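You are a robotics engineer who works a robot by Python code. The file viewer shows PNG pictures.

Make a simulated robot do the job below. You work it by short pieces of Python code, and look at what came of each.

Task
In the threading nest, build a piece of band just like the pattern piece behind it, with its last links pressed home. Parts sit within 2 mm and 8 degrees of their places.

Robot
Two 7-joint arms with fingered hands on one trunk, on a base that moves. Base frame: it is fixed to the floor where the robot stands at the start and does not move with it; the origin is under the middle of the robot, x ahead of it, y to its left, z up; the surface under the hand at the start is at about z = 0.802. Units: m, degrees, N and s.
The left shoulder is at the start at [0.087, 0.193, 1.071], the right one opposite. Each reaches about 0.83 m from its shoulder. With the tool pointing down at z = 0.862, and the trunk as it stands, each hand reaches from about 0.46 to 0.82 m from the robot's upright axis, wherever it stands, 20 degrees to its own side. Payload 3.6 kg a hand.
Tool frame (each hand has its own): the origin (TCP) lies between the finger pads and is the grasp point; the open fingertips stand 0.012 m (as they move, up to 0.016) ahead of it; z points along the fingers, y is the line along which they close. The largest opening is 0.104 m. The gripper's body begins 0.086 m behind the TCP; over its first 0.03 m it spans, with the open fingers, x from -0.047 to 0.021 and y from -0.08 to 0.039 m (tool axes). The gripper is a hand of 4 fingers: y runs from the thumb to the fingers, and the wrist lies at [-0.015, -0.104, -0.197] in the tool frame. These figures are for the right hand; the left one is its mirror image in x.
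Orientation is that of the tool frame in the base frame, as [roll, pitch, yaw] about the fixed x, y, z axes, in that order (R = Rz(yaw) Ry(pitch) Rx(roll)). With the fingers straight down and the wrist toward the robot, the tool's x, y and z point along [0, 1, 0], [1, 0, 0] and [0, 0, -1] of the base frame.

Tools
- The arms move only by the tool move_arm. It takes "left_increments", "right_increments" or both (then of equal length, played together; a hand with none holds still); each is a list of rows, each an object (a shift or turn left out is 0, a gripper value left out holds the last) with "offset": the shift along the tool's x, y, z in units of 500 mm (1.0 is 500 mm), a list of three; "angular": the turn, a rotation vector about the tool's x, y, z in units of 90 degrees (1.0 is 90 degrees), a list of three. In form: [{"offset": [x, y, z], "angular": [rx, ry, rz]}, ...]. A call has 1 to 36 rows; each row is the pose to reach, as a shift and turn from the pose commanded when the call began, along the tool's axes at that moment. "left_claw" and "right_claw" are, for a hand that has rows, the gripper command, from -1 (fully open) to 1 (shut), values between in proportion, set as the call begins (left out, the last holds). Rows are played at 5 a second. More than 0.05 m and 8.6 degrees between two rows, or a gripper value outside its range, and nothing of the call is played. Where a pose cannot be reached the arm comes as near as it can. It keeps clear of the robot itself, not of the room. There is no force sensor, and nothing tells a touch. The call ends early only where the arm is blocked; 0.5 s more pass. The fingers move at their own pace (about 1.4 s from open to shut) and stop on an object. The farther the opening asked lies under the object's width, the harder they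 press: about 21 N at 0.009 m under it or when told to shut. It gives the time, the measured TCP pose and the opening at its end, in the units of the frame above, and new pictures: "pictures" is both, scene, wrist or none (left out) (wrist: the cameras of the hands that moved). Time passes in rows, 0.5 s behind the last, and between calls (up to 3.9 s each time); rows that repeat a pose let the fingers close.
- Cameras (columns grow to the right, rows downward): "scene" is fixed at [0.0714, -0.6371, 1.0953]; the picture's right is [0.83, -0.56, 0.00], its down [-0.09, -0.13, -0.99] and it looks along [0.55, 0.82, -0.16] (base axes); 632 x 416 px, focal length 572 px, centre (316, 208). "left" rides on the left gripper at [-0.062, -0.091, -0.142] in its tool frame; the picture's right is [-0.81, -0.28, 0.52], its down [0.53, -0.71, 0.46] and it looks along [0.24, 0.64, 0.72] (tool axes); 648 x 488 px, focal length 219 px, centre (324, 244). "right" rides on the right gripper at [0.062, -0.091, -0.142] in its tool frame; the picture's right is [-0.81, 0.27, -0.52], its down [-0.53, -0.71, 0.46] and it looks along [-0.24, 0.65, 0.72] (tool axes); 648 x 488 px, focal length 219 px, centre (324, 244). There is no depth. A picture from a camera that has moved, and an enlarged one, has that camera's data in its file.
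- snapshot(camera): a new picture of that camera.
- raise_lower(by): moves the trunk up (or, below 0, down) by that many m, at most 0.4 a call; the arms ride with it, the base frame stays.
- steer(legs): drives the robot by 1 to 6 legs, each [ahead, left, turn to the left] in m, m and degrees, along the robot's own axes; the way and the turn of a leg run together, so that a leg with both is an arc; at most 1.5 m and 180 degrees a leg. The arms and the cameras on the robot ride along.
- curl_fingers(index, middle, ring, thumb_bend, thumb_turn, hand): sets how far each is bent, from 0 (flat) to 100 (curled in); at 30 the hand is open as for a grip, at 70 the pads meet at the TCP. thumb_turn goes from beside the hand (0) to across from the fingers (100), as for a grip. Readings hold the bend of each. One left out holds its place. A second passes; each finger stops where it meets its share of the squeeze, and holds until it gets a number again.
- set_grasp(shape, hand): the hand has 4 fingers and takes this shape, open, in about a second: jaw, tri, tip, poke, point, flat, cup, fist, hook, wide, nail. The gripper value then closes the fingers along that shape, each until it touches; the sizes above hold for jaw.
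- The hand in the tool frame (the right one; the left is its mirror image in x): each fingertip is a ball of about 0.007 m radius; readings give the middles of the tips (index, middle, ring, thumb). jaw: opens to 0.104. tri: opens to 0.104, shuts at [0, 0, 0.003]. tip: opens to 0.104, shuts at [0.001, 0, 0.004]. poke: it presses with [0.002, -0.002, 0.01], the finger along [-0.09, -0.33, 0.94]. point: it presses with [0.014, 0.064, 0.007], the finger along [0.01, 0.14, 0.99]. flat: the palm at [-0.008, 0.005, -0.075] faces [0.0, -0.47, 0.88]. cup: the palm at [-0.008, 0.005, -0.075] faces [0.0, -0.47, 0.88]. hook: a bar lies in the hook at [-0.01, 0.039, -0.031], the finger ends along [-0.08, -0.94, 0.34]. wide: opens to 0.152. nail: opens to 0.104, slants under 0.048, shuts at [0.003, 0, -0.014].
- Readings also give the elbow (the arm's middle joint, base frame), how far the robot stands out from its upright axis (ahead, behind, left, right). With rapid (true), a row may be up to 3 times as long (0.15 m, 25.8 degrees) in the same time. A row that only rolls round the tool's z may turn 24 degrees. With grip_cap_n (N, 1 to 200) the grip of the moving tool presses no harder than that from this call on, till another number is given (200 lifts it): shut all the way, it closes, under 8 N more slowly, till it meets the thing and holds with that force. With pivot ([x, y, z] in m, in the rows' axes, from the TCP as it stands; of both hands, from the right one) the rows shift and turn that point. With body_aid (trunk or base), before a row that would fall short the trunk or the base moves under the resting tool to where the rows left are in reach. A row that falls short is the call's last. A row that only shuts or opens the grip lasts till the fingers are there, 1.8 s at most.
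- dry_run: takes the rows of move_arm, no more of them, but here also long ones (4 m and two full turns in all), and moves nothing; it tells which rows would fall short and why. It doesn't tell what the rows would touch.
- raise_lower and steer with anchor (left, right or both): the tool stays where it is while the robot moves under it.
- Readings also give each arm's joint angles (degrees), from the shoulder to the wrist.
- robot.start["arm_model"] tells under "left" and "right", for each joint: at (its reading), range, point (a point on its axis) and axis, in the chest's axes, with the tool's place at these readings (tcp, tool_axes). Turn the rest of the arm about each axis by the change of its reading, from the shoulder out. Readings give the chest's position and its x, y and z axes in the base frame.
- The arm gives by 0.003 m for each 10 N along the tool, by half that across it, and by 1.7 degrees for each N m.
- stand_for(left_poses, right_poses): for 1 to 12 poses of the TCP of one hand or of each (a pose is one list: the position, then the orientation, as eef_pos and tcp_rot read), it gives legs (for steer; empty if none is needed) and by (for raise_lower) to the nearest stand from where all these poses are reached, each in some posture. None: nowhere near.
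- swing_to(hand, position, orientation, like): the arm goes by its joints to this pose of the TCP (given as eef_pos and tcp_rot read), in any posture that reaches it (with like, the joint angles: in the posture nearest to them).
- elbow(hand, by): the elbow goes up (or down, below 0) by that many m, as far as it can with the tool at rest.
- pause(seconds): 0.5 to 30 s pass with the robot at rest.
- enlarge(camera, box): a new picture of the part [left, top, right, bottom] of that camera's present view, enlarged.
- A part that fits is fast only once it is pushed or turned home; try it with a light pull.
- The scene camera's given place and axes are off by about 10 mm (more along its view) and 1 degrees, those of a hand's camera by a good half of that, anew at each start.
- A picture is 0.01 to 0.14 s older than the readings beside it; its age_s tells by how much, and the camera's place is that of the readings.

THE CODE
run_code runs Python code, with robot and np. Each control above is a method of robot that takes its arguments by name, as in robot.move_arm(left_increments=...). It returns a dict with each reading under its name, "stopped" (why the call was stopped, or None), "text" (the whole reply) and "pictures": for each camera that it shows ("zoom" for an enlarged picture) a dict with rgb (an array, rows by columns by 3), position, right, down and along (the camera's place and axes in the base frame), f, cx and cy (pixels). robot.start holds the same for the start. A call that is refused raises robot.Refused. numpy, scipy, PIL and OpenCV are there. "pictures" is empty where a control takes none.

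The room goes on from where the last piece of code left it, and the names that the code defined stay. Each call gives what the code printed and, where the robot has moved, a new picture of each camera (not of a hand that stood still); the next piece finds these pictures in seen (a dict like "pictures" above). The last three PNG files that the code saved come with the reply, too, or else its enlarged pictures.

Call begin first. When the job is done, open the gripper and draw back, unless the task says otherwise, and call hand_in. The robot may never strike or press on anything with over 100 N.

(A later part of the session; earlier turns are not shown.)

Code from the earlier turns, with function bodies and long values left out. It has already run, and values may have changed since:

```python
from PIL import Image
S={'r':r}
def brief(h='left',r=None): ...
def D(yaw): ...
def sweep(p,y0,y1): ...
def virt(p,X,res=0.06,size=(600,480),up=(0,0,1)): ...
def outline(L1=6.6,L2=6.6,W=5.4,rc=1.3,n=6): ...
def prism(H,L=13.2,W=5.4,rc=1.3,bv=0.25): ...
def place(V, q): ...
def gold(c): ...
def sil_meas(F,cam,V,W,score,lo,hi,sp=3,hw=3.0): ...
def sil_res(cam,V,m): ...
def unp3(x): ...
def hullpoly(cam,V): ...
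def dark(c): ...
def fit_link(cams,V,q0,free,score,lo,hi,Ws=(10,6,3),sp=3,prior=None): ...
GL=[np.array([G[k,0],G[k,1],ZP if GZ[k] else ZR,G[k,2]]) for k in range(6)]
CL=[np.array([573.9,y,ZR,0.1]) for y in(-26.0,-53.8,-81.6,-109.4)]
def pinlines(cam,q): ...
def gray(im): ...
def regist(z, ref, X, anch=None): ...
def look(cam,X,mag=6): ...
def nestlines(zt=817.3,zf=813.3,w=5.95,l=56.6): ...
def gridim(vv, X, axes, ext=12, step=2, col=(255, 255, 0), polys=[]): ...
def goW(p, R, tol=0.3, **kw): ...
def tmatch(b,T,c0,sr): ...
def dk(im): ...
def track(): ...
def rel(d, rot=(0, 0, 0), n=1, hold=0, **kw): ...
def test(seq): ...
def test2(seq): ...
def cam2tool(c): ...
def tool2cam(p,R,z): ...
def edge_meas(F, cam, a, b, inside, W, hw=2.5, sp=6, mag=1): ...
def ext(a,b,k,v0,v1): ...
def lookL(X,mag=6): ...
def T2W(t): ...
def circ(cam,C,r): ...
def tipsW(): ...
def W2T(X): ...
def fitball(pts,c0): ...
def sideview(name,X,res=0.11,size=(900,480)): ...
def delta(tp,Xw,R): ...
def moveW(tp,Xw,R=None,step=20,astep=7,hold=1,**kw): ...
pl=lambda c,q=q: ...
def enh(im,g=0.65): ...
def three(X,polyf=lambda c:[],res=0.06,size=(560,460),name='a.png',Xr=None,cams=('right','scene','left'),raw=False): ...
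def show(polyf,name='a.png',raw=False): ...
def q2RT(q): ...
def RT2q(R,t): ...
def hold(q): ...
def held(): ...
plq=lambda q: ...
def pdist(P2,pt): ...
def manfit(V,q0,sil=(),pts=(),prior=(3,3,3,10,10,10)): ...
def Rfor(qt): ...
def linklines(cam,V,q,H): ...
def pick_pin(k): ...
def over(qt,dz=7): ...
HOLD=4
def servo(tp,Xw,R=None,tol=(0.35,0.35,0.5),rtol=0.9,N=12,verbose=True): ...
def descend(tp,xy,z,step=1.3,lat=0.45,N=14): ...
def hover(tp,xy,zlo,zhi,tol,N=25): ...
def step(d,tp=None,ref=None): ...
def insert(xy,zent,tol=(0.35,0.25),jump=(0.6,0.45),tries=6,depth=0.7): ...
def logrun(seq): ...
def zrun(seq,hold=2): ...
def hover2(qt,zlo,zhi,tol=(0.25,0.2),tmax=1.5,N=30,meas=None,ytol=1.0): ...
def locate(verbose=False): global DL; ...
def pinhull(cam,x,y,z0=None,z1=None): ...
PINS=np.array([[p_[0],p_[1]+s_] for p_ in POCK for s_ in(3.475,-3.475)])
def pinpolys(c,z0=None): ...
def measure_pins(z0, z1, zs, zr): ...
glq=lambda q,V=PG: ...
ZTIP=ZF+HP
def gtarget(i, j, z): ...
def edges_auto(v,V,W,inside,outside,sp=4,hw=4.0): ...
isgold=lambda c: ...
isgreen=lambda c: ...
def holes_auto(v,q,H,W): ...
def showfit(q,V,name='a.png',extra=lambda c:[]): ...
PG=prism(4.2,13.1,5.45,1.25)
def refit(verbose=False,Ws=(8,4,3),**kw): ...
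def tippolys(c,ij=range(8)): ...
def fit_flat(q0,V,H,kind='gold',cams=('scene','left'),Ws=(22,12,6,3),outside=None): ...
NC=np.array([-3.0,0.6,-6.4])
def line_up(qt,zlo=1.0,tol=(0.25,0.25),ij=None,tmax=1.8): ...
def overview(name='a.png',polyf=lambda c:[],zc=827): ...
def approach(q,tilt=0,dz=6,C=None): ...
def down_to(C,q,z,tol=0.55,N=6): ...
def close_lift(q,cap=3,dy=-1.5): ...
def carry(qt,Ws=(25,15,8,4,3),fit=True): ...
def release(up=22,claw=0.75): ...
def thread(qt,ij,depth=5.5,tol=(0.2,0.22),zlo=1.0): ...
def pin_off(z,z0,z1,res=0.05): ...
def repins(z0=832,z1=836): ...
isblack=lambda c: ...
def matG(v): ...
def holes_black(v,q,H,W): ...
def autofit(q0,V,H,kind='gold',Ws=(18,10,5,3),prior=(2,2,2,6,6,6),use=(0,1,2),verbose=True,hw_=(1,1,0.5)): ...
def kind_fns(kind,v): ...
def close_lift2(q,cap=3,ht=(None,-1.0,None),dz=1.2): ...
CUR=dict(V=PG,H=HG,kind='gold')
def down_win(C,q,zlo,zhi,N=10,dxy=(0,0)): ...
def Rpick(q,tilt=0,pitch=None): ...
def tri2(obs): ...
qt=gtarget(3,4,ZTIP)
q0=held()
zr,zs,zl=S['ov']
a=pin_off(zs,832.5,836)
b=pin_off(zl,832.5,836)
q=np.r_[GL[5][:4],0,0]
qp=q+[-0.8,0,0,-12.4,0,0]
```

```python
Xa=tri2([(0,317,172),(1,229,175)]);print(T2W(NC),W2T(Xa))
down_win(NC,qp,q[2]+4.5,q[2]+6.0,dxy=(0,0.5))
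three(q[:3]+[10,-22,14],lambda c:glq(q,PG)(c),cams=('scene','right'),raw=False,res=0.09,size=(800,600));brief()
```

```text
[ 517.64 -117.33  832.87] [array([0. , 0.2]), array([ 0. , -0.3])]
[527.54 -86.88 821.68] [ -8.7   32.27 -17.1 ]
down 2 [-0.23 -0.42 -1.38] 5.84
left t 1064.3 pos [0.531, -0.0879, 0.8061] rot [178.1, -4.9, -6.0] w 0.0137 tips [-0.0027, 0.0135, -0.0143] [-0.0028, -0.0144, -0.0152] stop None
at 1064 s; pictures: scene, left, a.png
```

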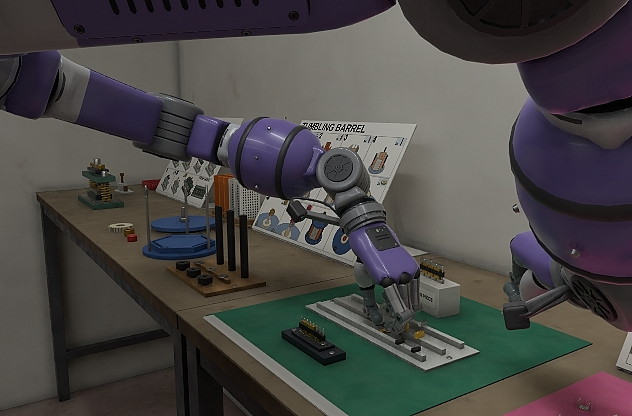

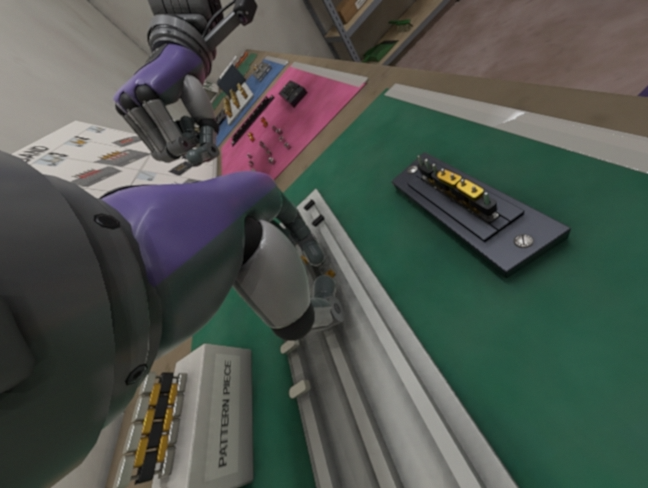

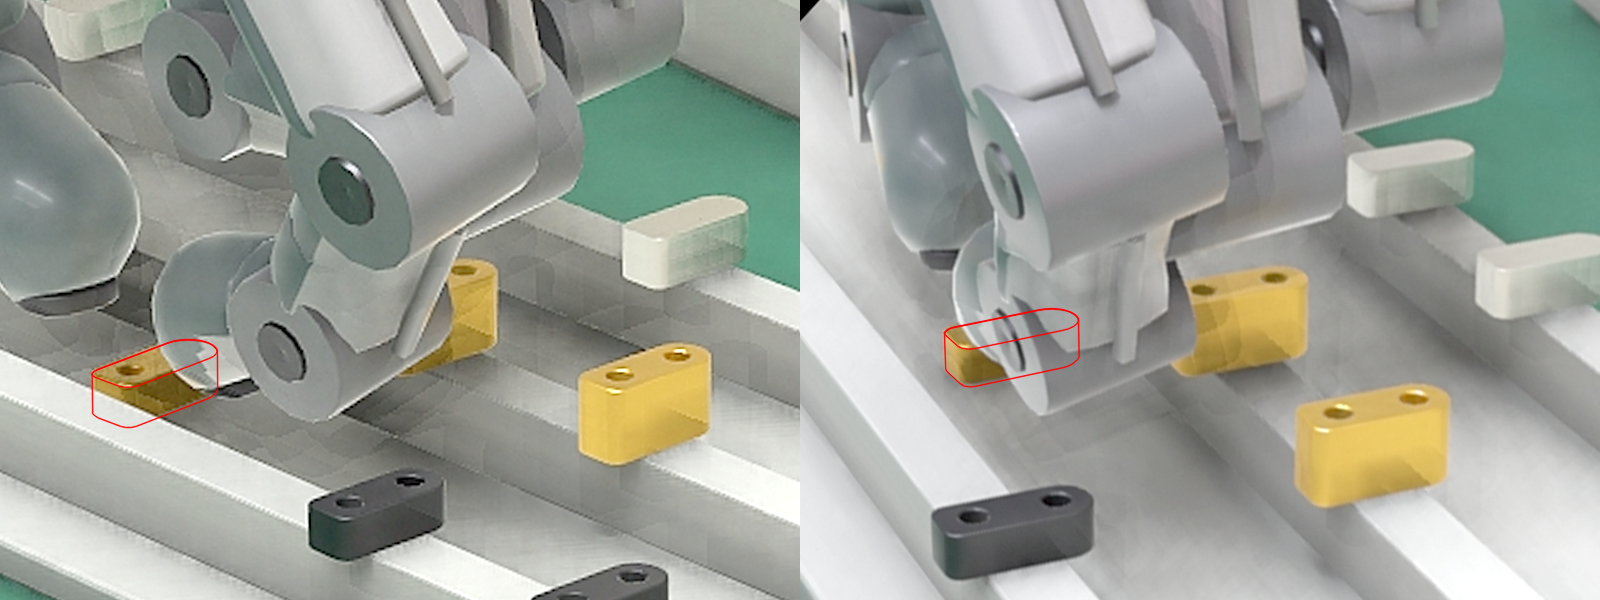

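```python
zr,zs,zl=S['ov'];a=pin_off(zs,832.5,836);b=pin_off(zl,832.5,836)
for k in(0,5,6,7):PINS[k]+=np.linalg.solve([a[k,1:],b[k,1:]],[a[k,0],b[k,0]-8.5])
print(PINS[[0,5,6,7]])
down_win(NC,qp,q[2]+0.0,q[2]+1.0,dxy=(0,0.5))
three(q[:3]+[10,-22,14],lambda c:glq(q,PG)(c),cams=('scene','right'),raw=False,res=0.09,size=(800,500))
qq=q.copy();qq[3]=qp[3]-2
close_lift2(qq,cap=2.5,dz=1.3,ht=(None,-1.3,None))
qt=gtarget(5,6,ZTIP);carry(qt,Ws=(30,20,10,6,4,3))
```

```text
[[427.93 -43.63]
 [428.04 -78.85]
 [427.74 -85.72]
 [427.89 -92.74]]
down 1 [-0.36 -0.4  -1.  ] 0.95
left t 1068.4 pos [0.5291, -0.0883, 0.8015] rot [178.1, -5.0, -5.9] w 0.0007 tips [-0.0038, 0.0061, -0.0129] [-0.0027, -0.011, -0.0147] stop None
left t 1070.5 pos [0.5313, -0.0893, 0.8502] rot [178.3, -5.1, -6.0] w 0.0007 tips [-0.0038, 0.0046, -0.0142] [-0.0027, -0.011, -0.0147] stop None
auto [427.63 -81.99 849.05 -92.83  -4.79  -5.12] [48, 43, 5] 1 res 0.33 sd [0.05 0.13 0.03 0.42 0.88 0.39]
[-1.39 -1.21 -5.19]
at 1075 s; pictures: scene, left, a.png, b.png
```

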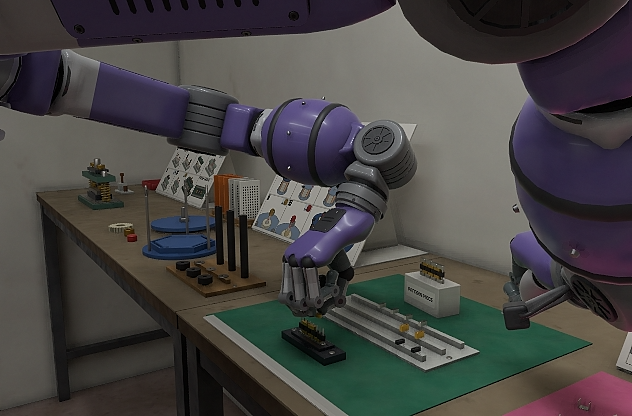

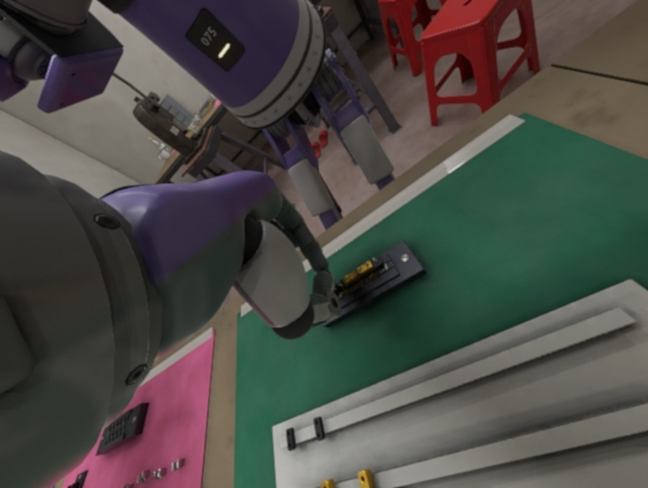

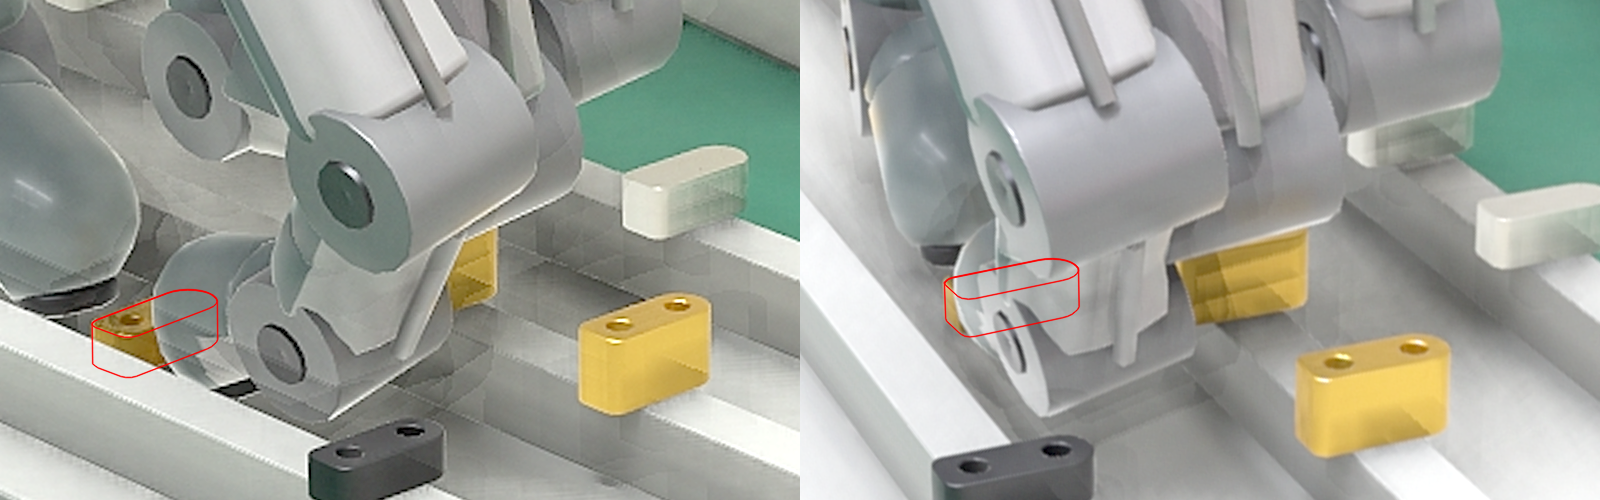

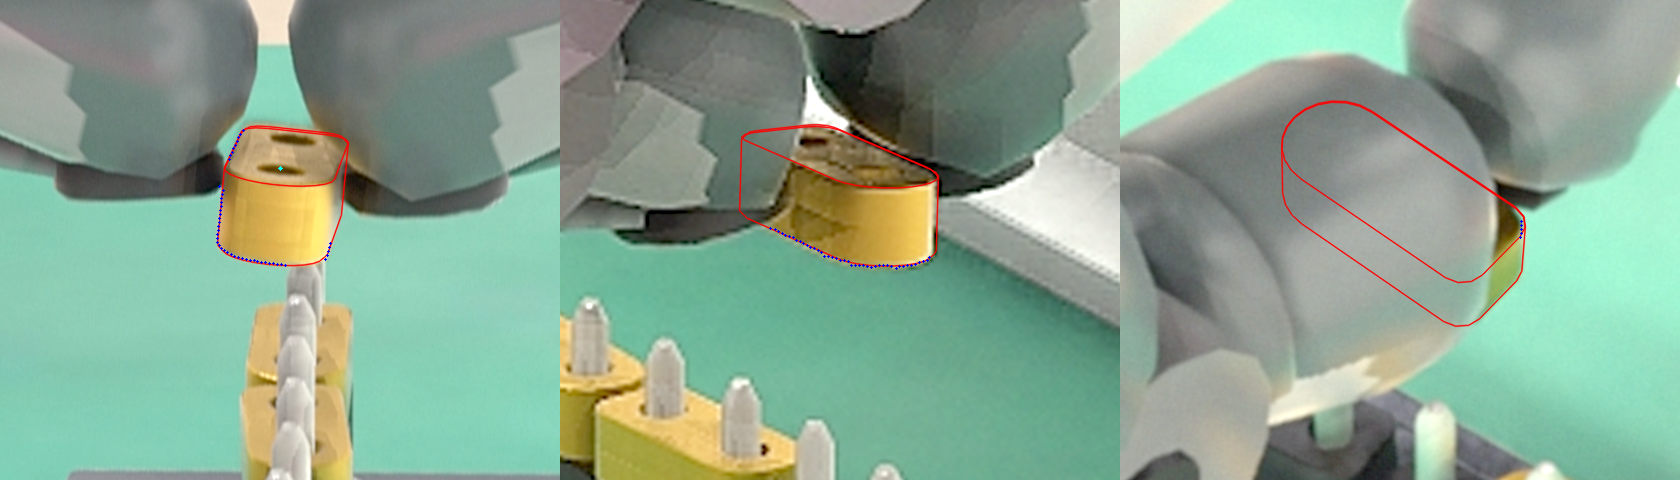

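```python
print(qt);line_up(qt,zlo=1.0,tol=(0.2,0.2),ij=(5,6));print(S['fitsd'],held()-qt)
```

```text
[427.89 -82.28 837.9  -92.5    0.     0.  ]
auto [428.18 -82.02 844.47 -92.21  -1.07   0.8 ] [43, 59, 6] 3 res 0.19 sd [0.04 0.05 0.02 0.37 0.77 0.21]
servo 4 err [ 0.62 -0.14  0.26] rot [ 0.12  0.01 -0.17]
auto [428.52 -82.37 841.43 -92.65   0.2   -0.06] [34, 58, 10] 3 res 0.21 sd [0.04 0.05 0.03 0.33 0.75 0.26]
hover 3 err [0.19 0.12 0.12] tilt [-0.91  0.39 -0.13]
auto [428.13 -82.08 839.06 -93.18  -0.37  -0.08] [40, 41, 6] 2 res 0.2 sd [0.05 0.05 0.03 0.4  0.89 0.34]
  off [ 0.24  0.2   1.16 -0.68 -0.37 -0.08]
[0.05 0.05 0.03 0.4  0.89 0.34] [ 0.24  0.2   1.16 -0.68 -0.37 -0.08]
at 1084 s; pictures: scene, left, a.png
```

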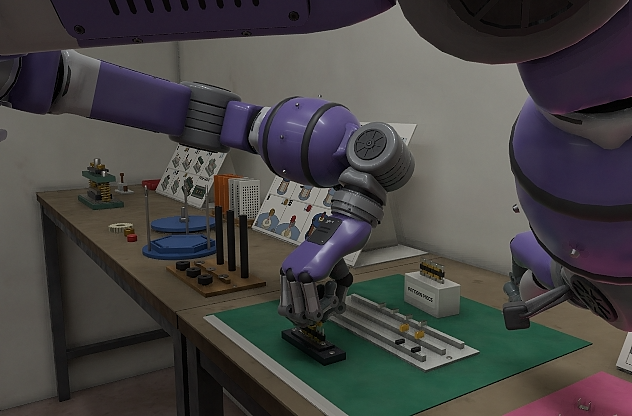

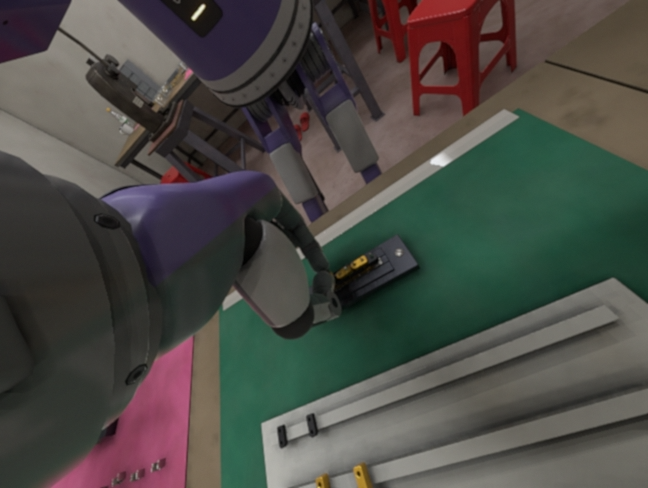

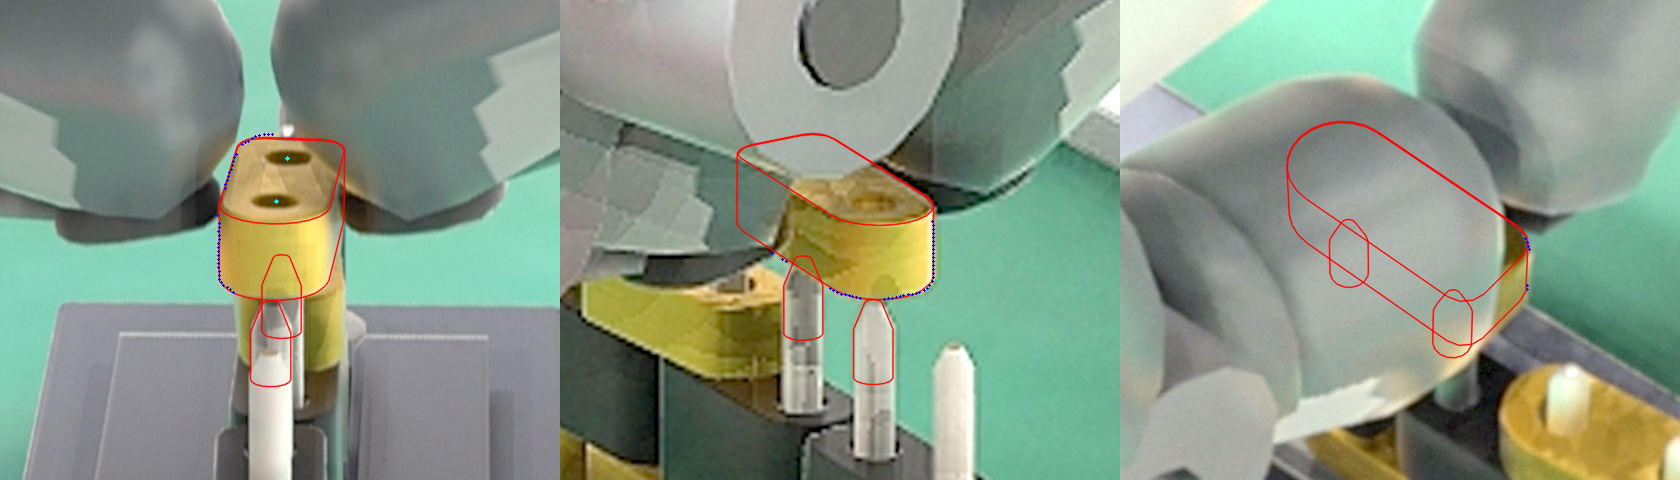

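```python
step((0,0,-5.5));brief()
q0=held();three(q0[:3]+[0,0,2],lambda c:glq(q0,CUR['V'])(c),res=0.05,size=(560,420))
```

```text
[ 0.   0.  -5.5] -> [ 0.1   0.03 -3.94]
left t 1085.1 pos [0.4229, -0.0827, 0.8279] rot [-175.7, -1.5, -88.7] w 0.0006 tips [-0.0038, 0.0046, -0.0142] [-0.0027, -0.011, -0.0147] stop None
at 1085 s; pictures: scene, left, a.png
```

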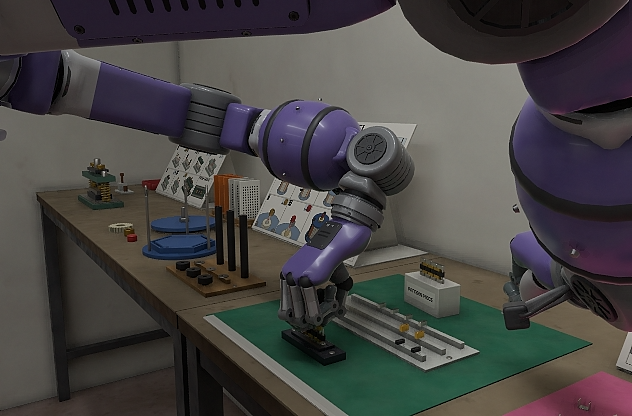

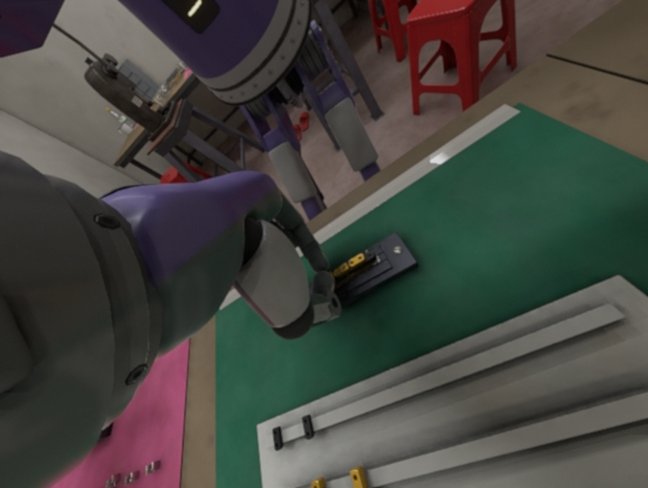

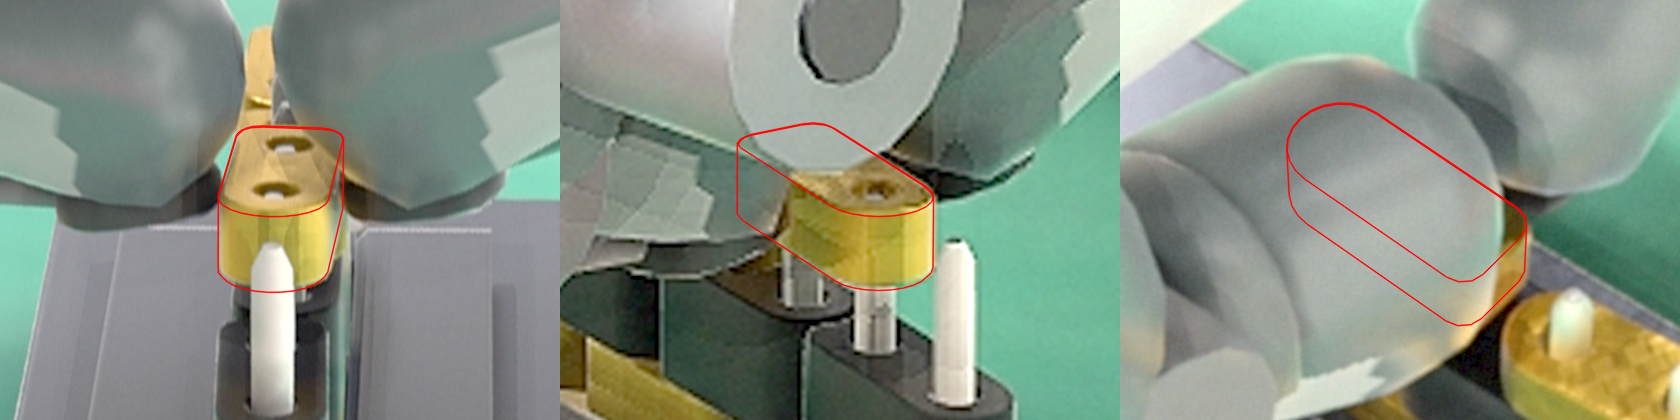

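```python
step((0,0,-1.8));release()
# pattern
zs=look('scene',np.array([640,-65,875.]),mag=6)
Image.fromarray(enh(zs['rgb'])).resize((1264,832)).save('a.png')
```

```text
[ 0.   0.  -1.8] -> [ 0.08  0.07 -5.9 ]
at 1091 s; pictures: scene, left, c.png, a.png
```

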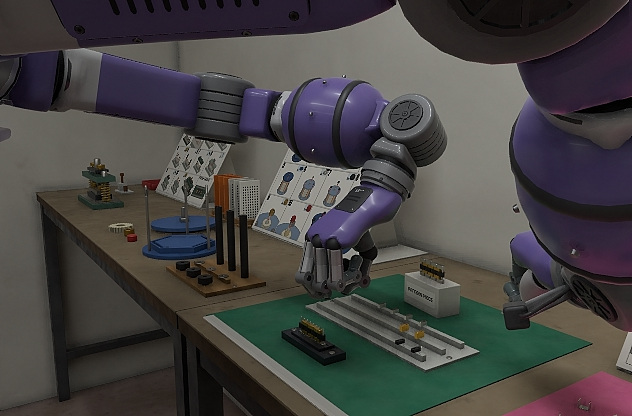

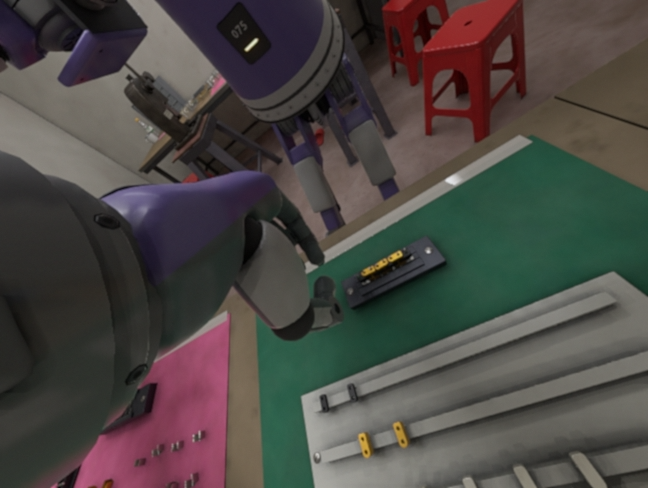

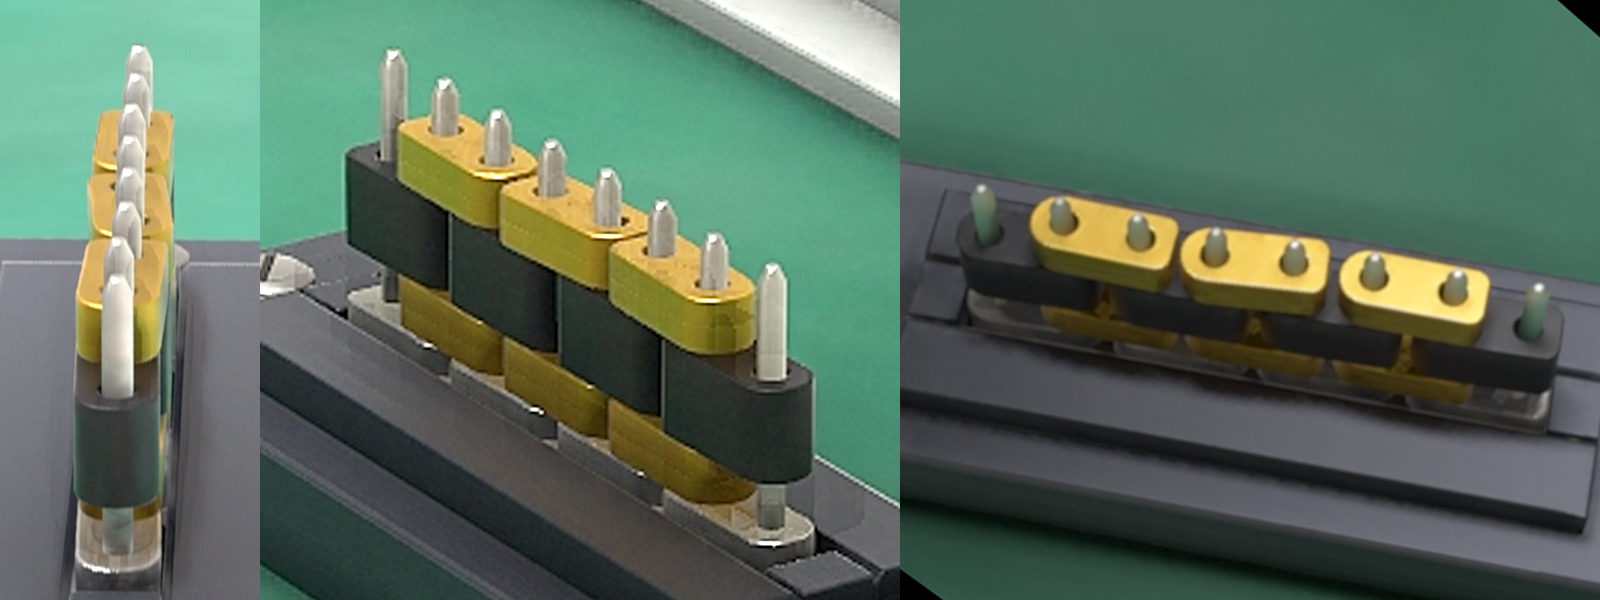

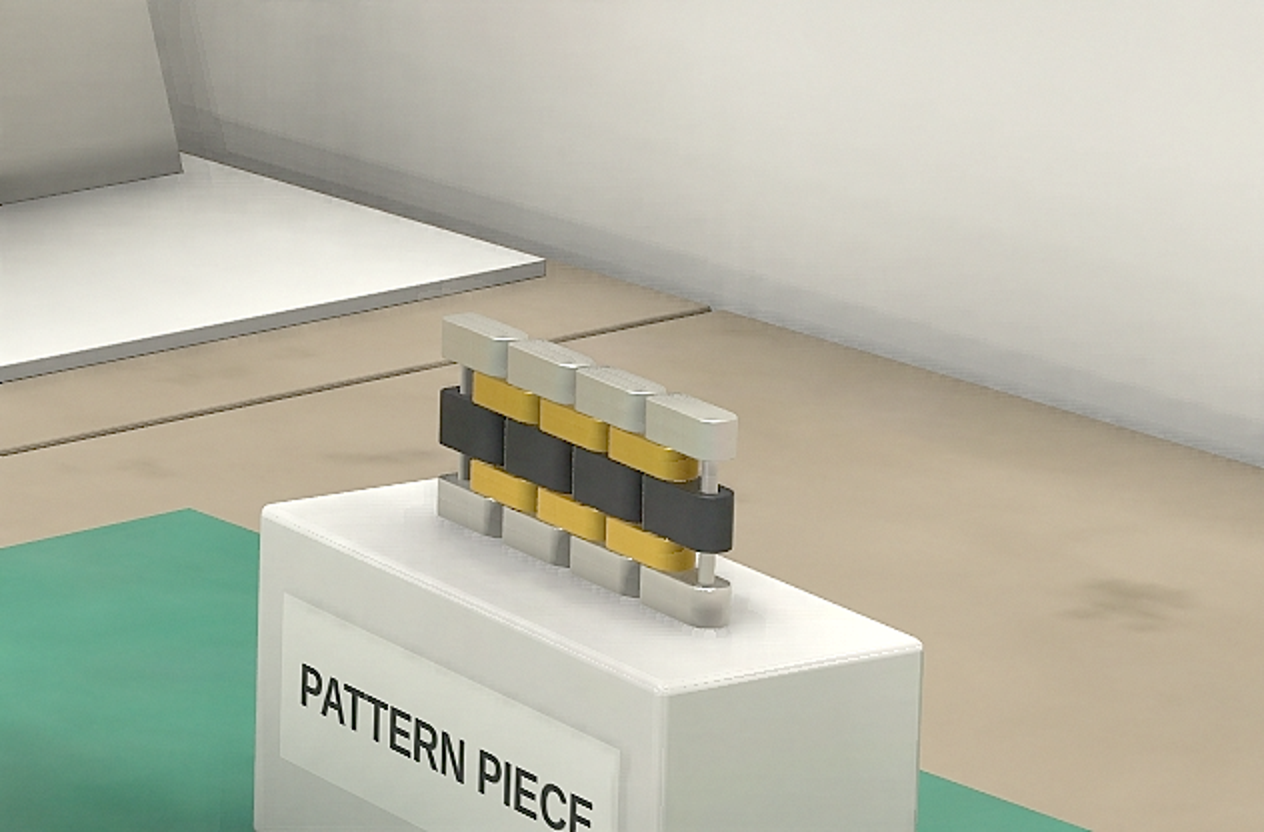

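```python
moveW(NC,[540,-130,900],D(0),hold=HOLD)
three([630,-65,850],lambda c:[],cams=('scene','left'),res=0.16,size=(800,700),name='a.png')
print(CL)
```

```text
[array([573.9 , -26.  , 815.67,   0.1 ]), array([573.9 , -53.8 , 815.67,   0.1 ]), array([573.9 , -81.6 , 815.67,   0.1 ]), array([ 573.9 , -109.4 ,  815.67,    0.1 ])]
at 1095 s; pictures: scene, left, a.png
```

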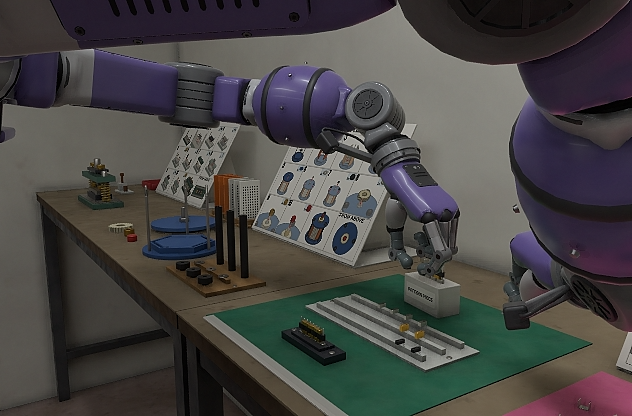

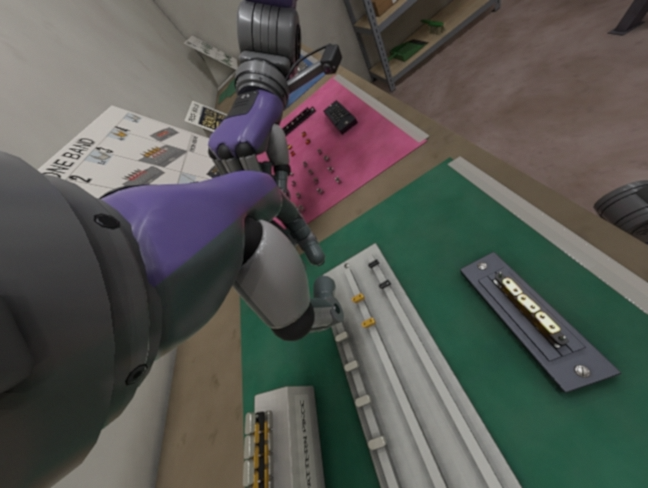

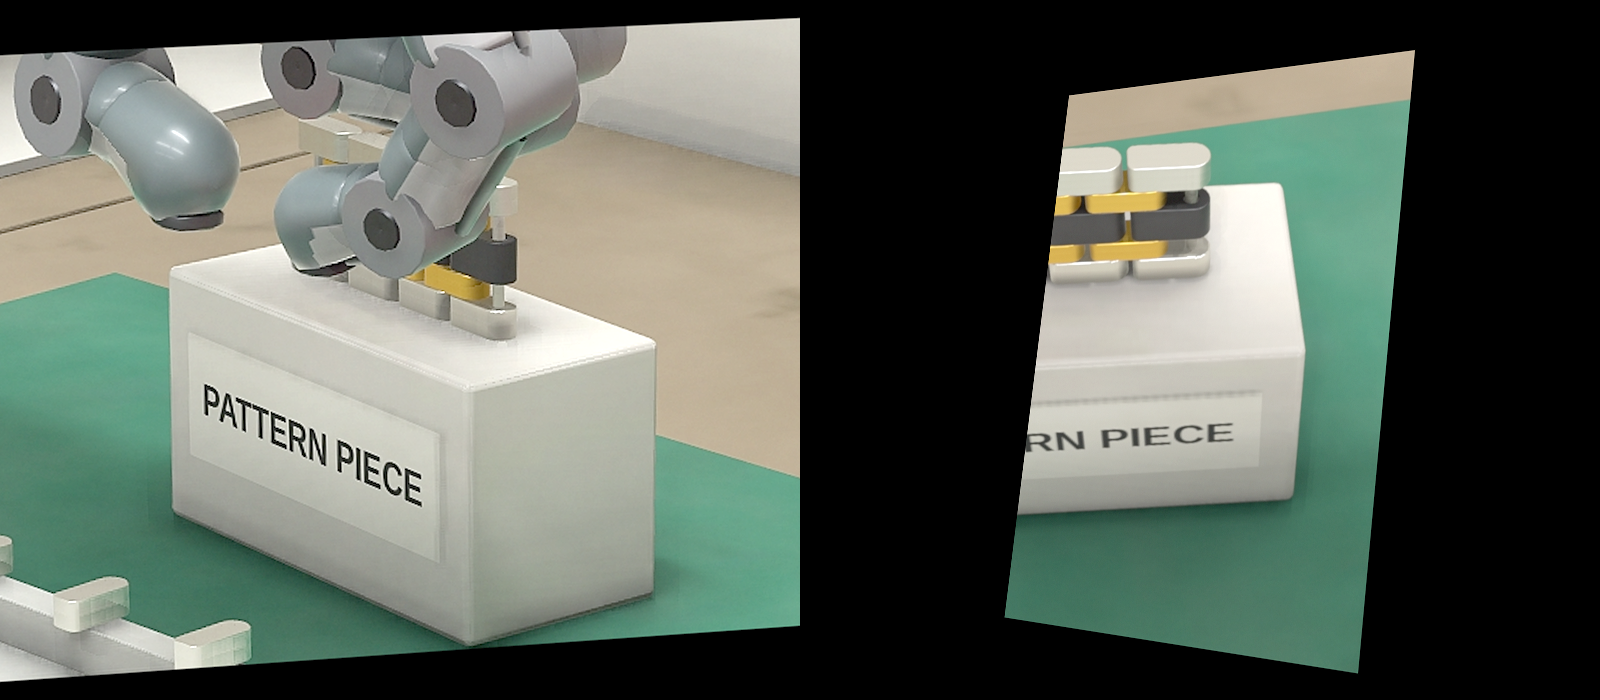

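```python
Xb=tri2([(0,471,388),(1,505,351)])
PC=prism(5.1,13.2,5.5,1.3);CUR=dict(V=PC,H=5.1,kind='silver')
for k in range(4):
    three(CL[k][:3]+[0,0,2.5],lambda c:glq(np.r_[CL[k],0,0],PC)(c),cams=('scene','right','left'),res=0.05,size=(400,300),name='t%d.png'%k)
Image.fromarray(np.vstack([np.array(Image.open('t%d.png'%k)) for k in range(4)])).save('a.png')
```

```text
[628.58 -82.12 847.68] [array([-1. ,  0.9]), array([ 0.4, -1.3])]
at 1095 s; pictures: t2.png, t3.png, a.png
```

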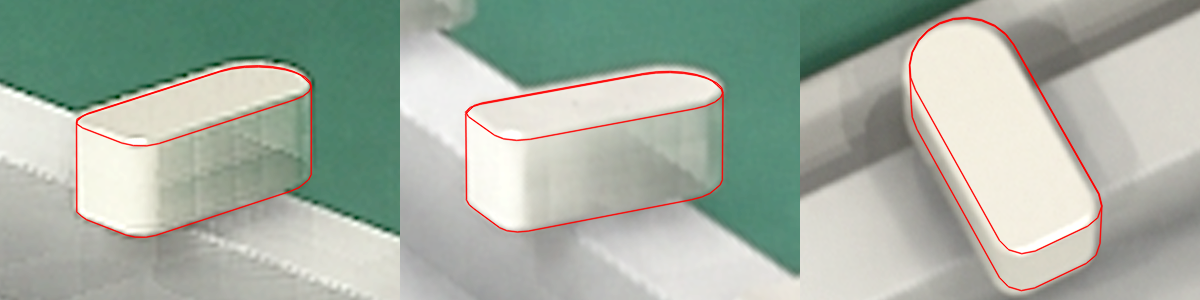

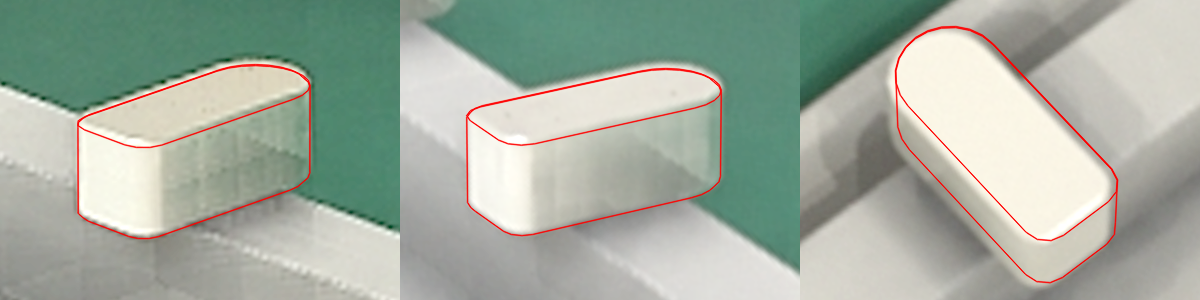

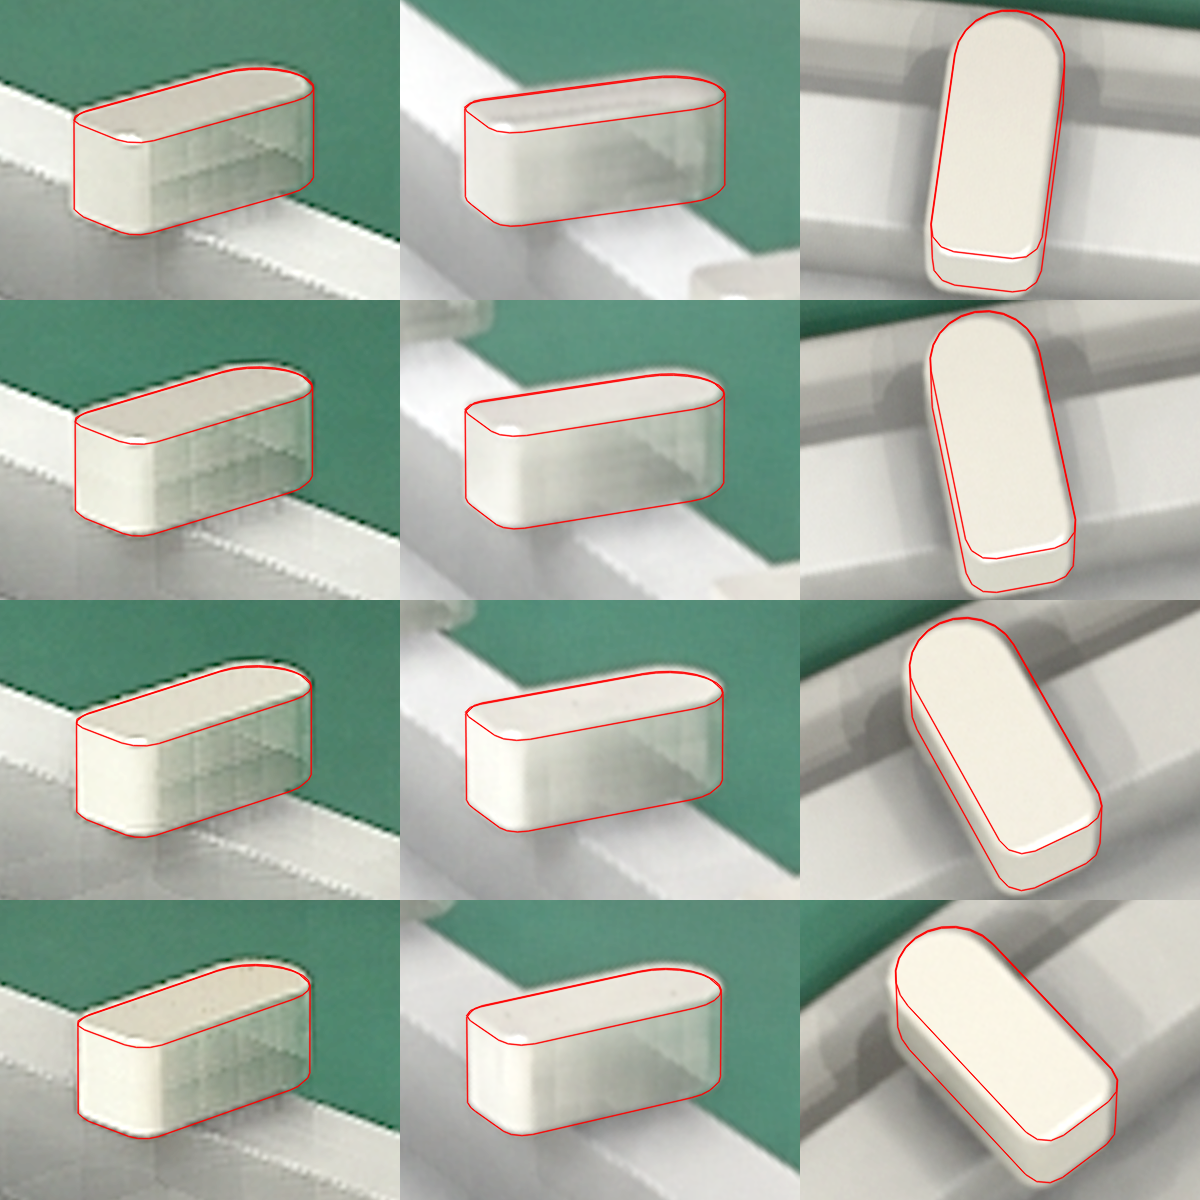

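```python
q=np.r_[CL[3][:4],0,0]
moveW(NC,[560,-115,880],Rpick(q,-1),hold=1)
Rg=approach(q,tilt=-1,dz=8)
three(q[:3]+[5,5,10],lambda c:glq(q,PC)(c),cams=('scene','right','left'),raw=False,res=0.13,size=(600,500));brief()
```

```text
locate [ 577.23 -108.39  817.76] DL [1.43 3.11 0.56] drot [-0.03  0.33 -0.02] [71, 22, 28, 0, 11, 10, 0, 0, 0, 72, 46] 0.38 sd [0.02 0.07 0.05]
servo 2 err [-0.2   0.17  0.18] rot [-0.02 -0.17  0.17]
left t 1099.9 pos [0.5758, -0.1115, 0.8172] rot [-179.0, -5.5, 2.2] w 0.0136 tips [-0.003, 0.0144, -0.0128] [-0.0016, -0.0146, -0.0151] stop None
at 1100 s; pictures: scene, left, a.png
```

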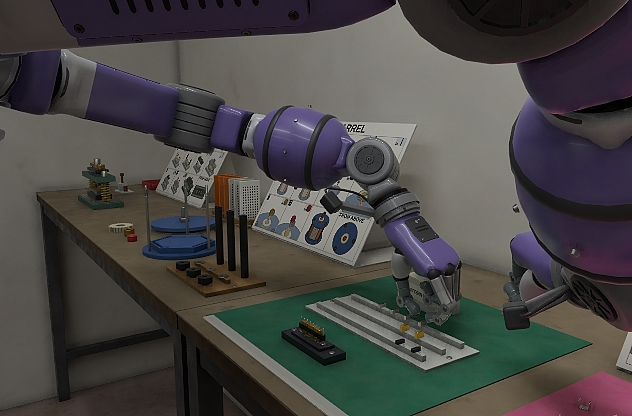

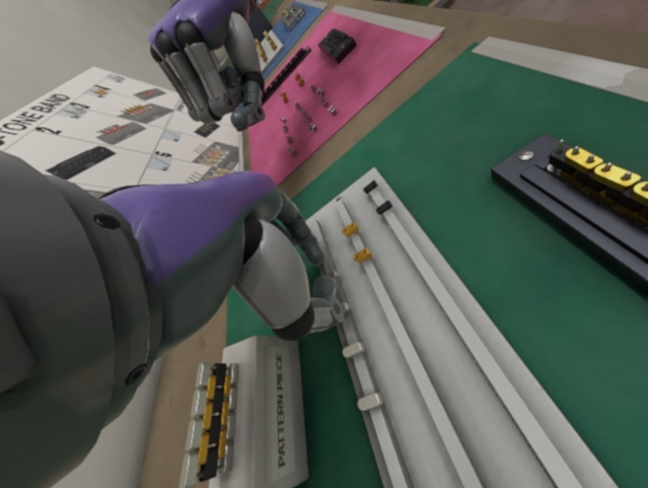

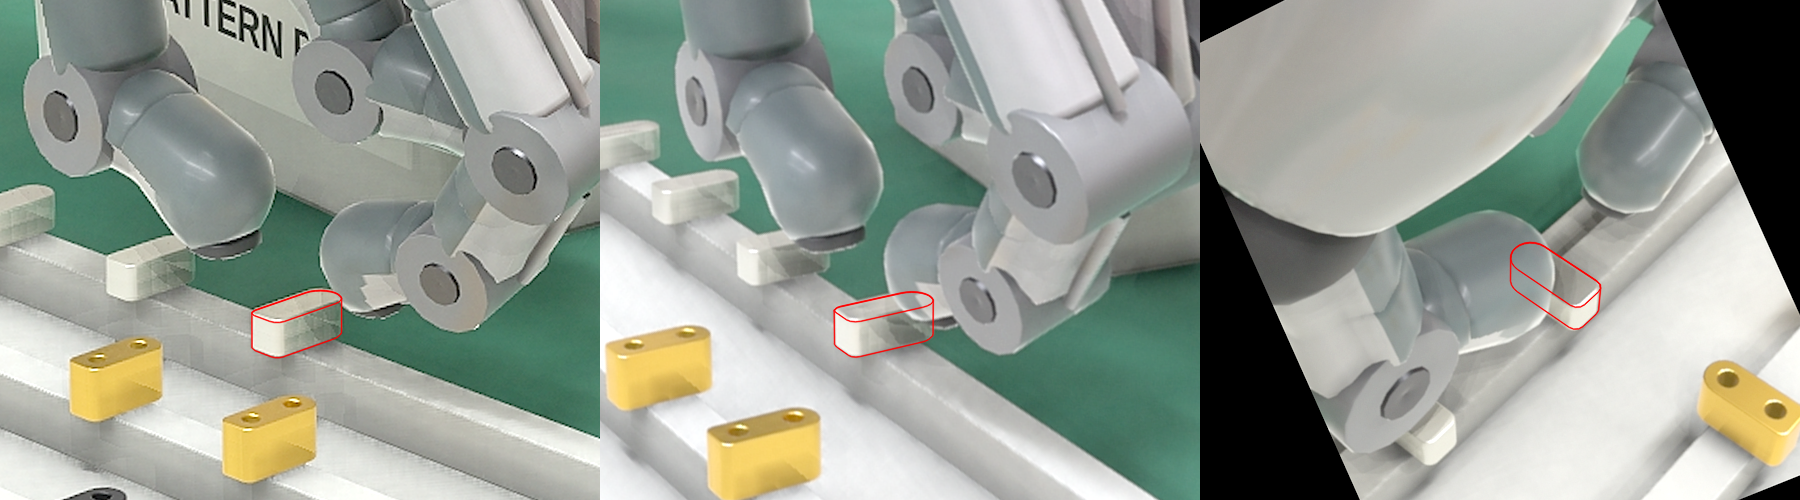

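```python
down_win(NC,q,q[2]+0.8,q[2]+1.8,dxy=(0,0.7))
three(q[:3]+[0,5,5],lambda c:glq(q,PC)(c),cams=('scene','right','left'),raw=False,res=0.08,size=(600,400),name='b.png')
close_lift2(q,cap=2.5,dz=1.2,ht=(None,-1.3,None))
qt=gtarget(0,1,ZTIP);carry(qt,fit=False)
q0=held();print(q0);three(q0[:3]+[0,0,1],lambda c:glq(q0,PC)(c),raw=True,res=0.05,size=(560,480))
```

```text
locate [ 577.2  -109.16  811.5 ] DL [0.6  3.34 0.4 ] drot [-0.04  0.32 -0.02] [70, 21, 26, 0, 5, 10, 0, 0, 0, 72, 45] 0.35 sd [0.01 0.07 0.05]
locate [ 577.27 -109.06  811.64] DL [0.57 3.44 0.44] drot [-0.04  0.3  -0.01] [70, 21, 26, 0, 5, 10, 0, 0, 0, 72, 45] 0.37 sd [0.01 0.07 0.05]
down 3 [-0.18  0.54 -0.29] 1.06
left t 1106.2 pos [0.5766, -0.111, 0.8108] rot [-179.0, -5.5, 2.2] w 0.0004 tips [-0.0041, 0.0052, -0.0132] [-0.0011, -0.0113, -0.0149] stop None
left t 1108.4 pos [0.5765, -0.1092, 0.8588] rot [-179.0, -5.5, 2.2] w 0.0003 tips [-0.0041, 0.0052, -0.0132] [-0.0015, -0.0118, -0.0151] stop None
[426.64 -45.73 846.1  -90.22  -0.12   0.17]
at 1113 s; pictures: scene, left, b.png, a.png
```

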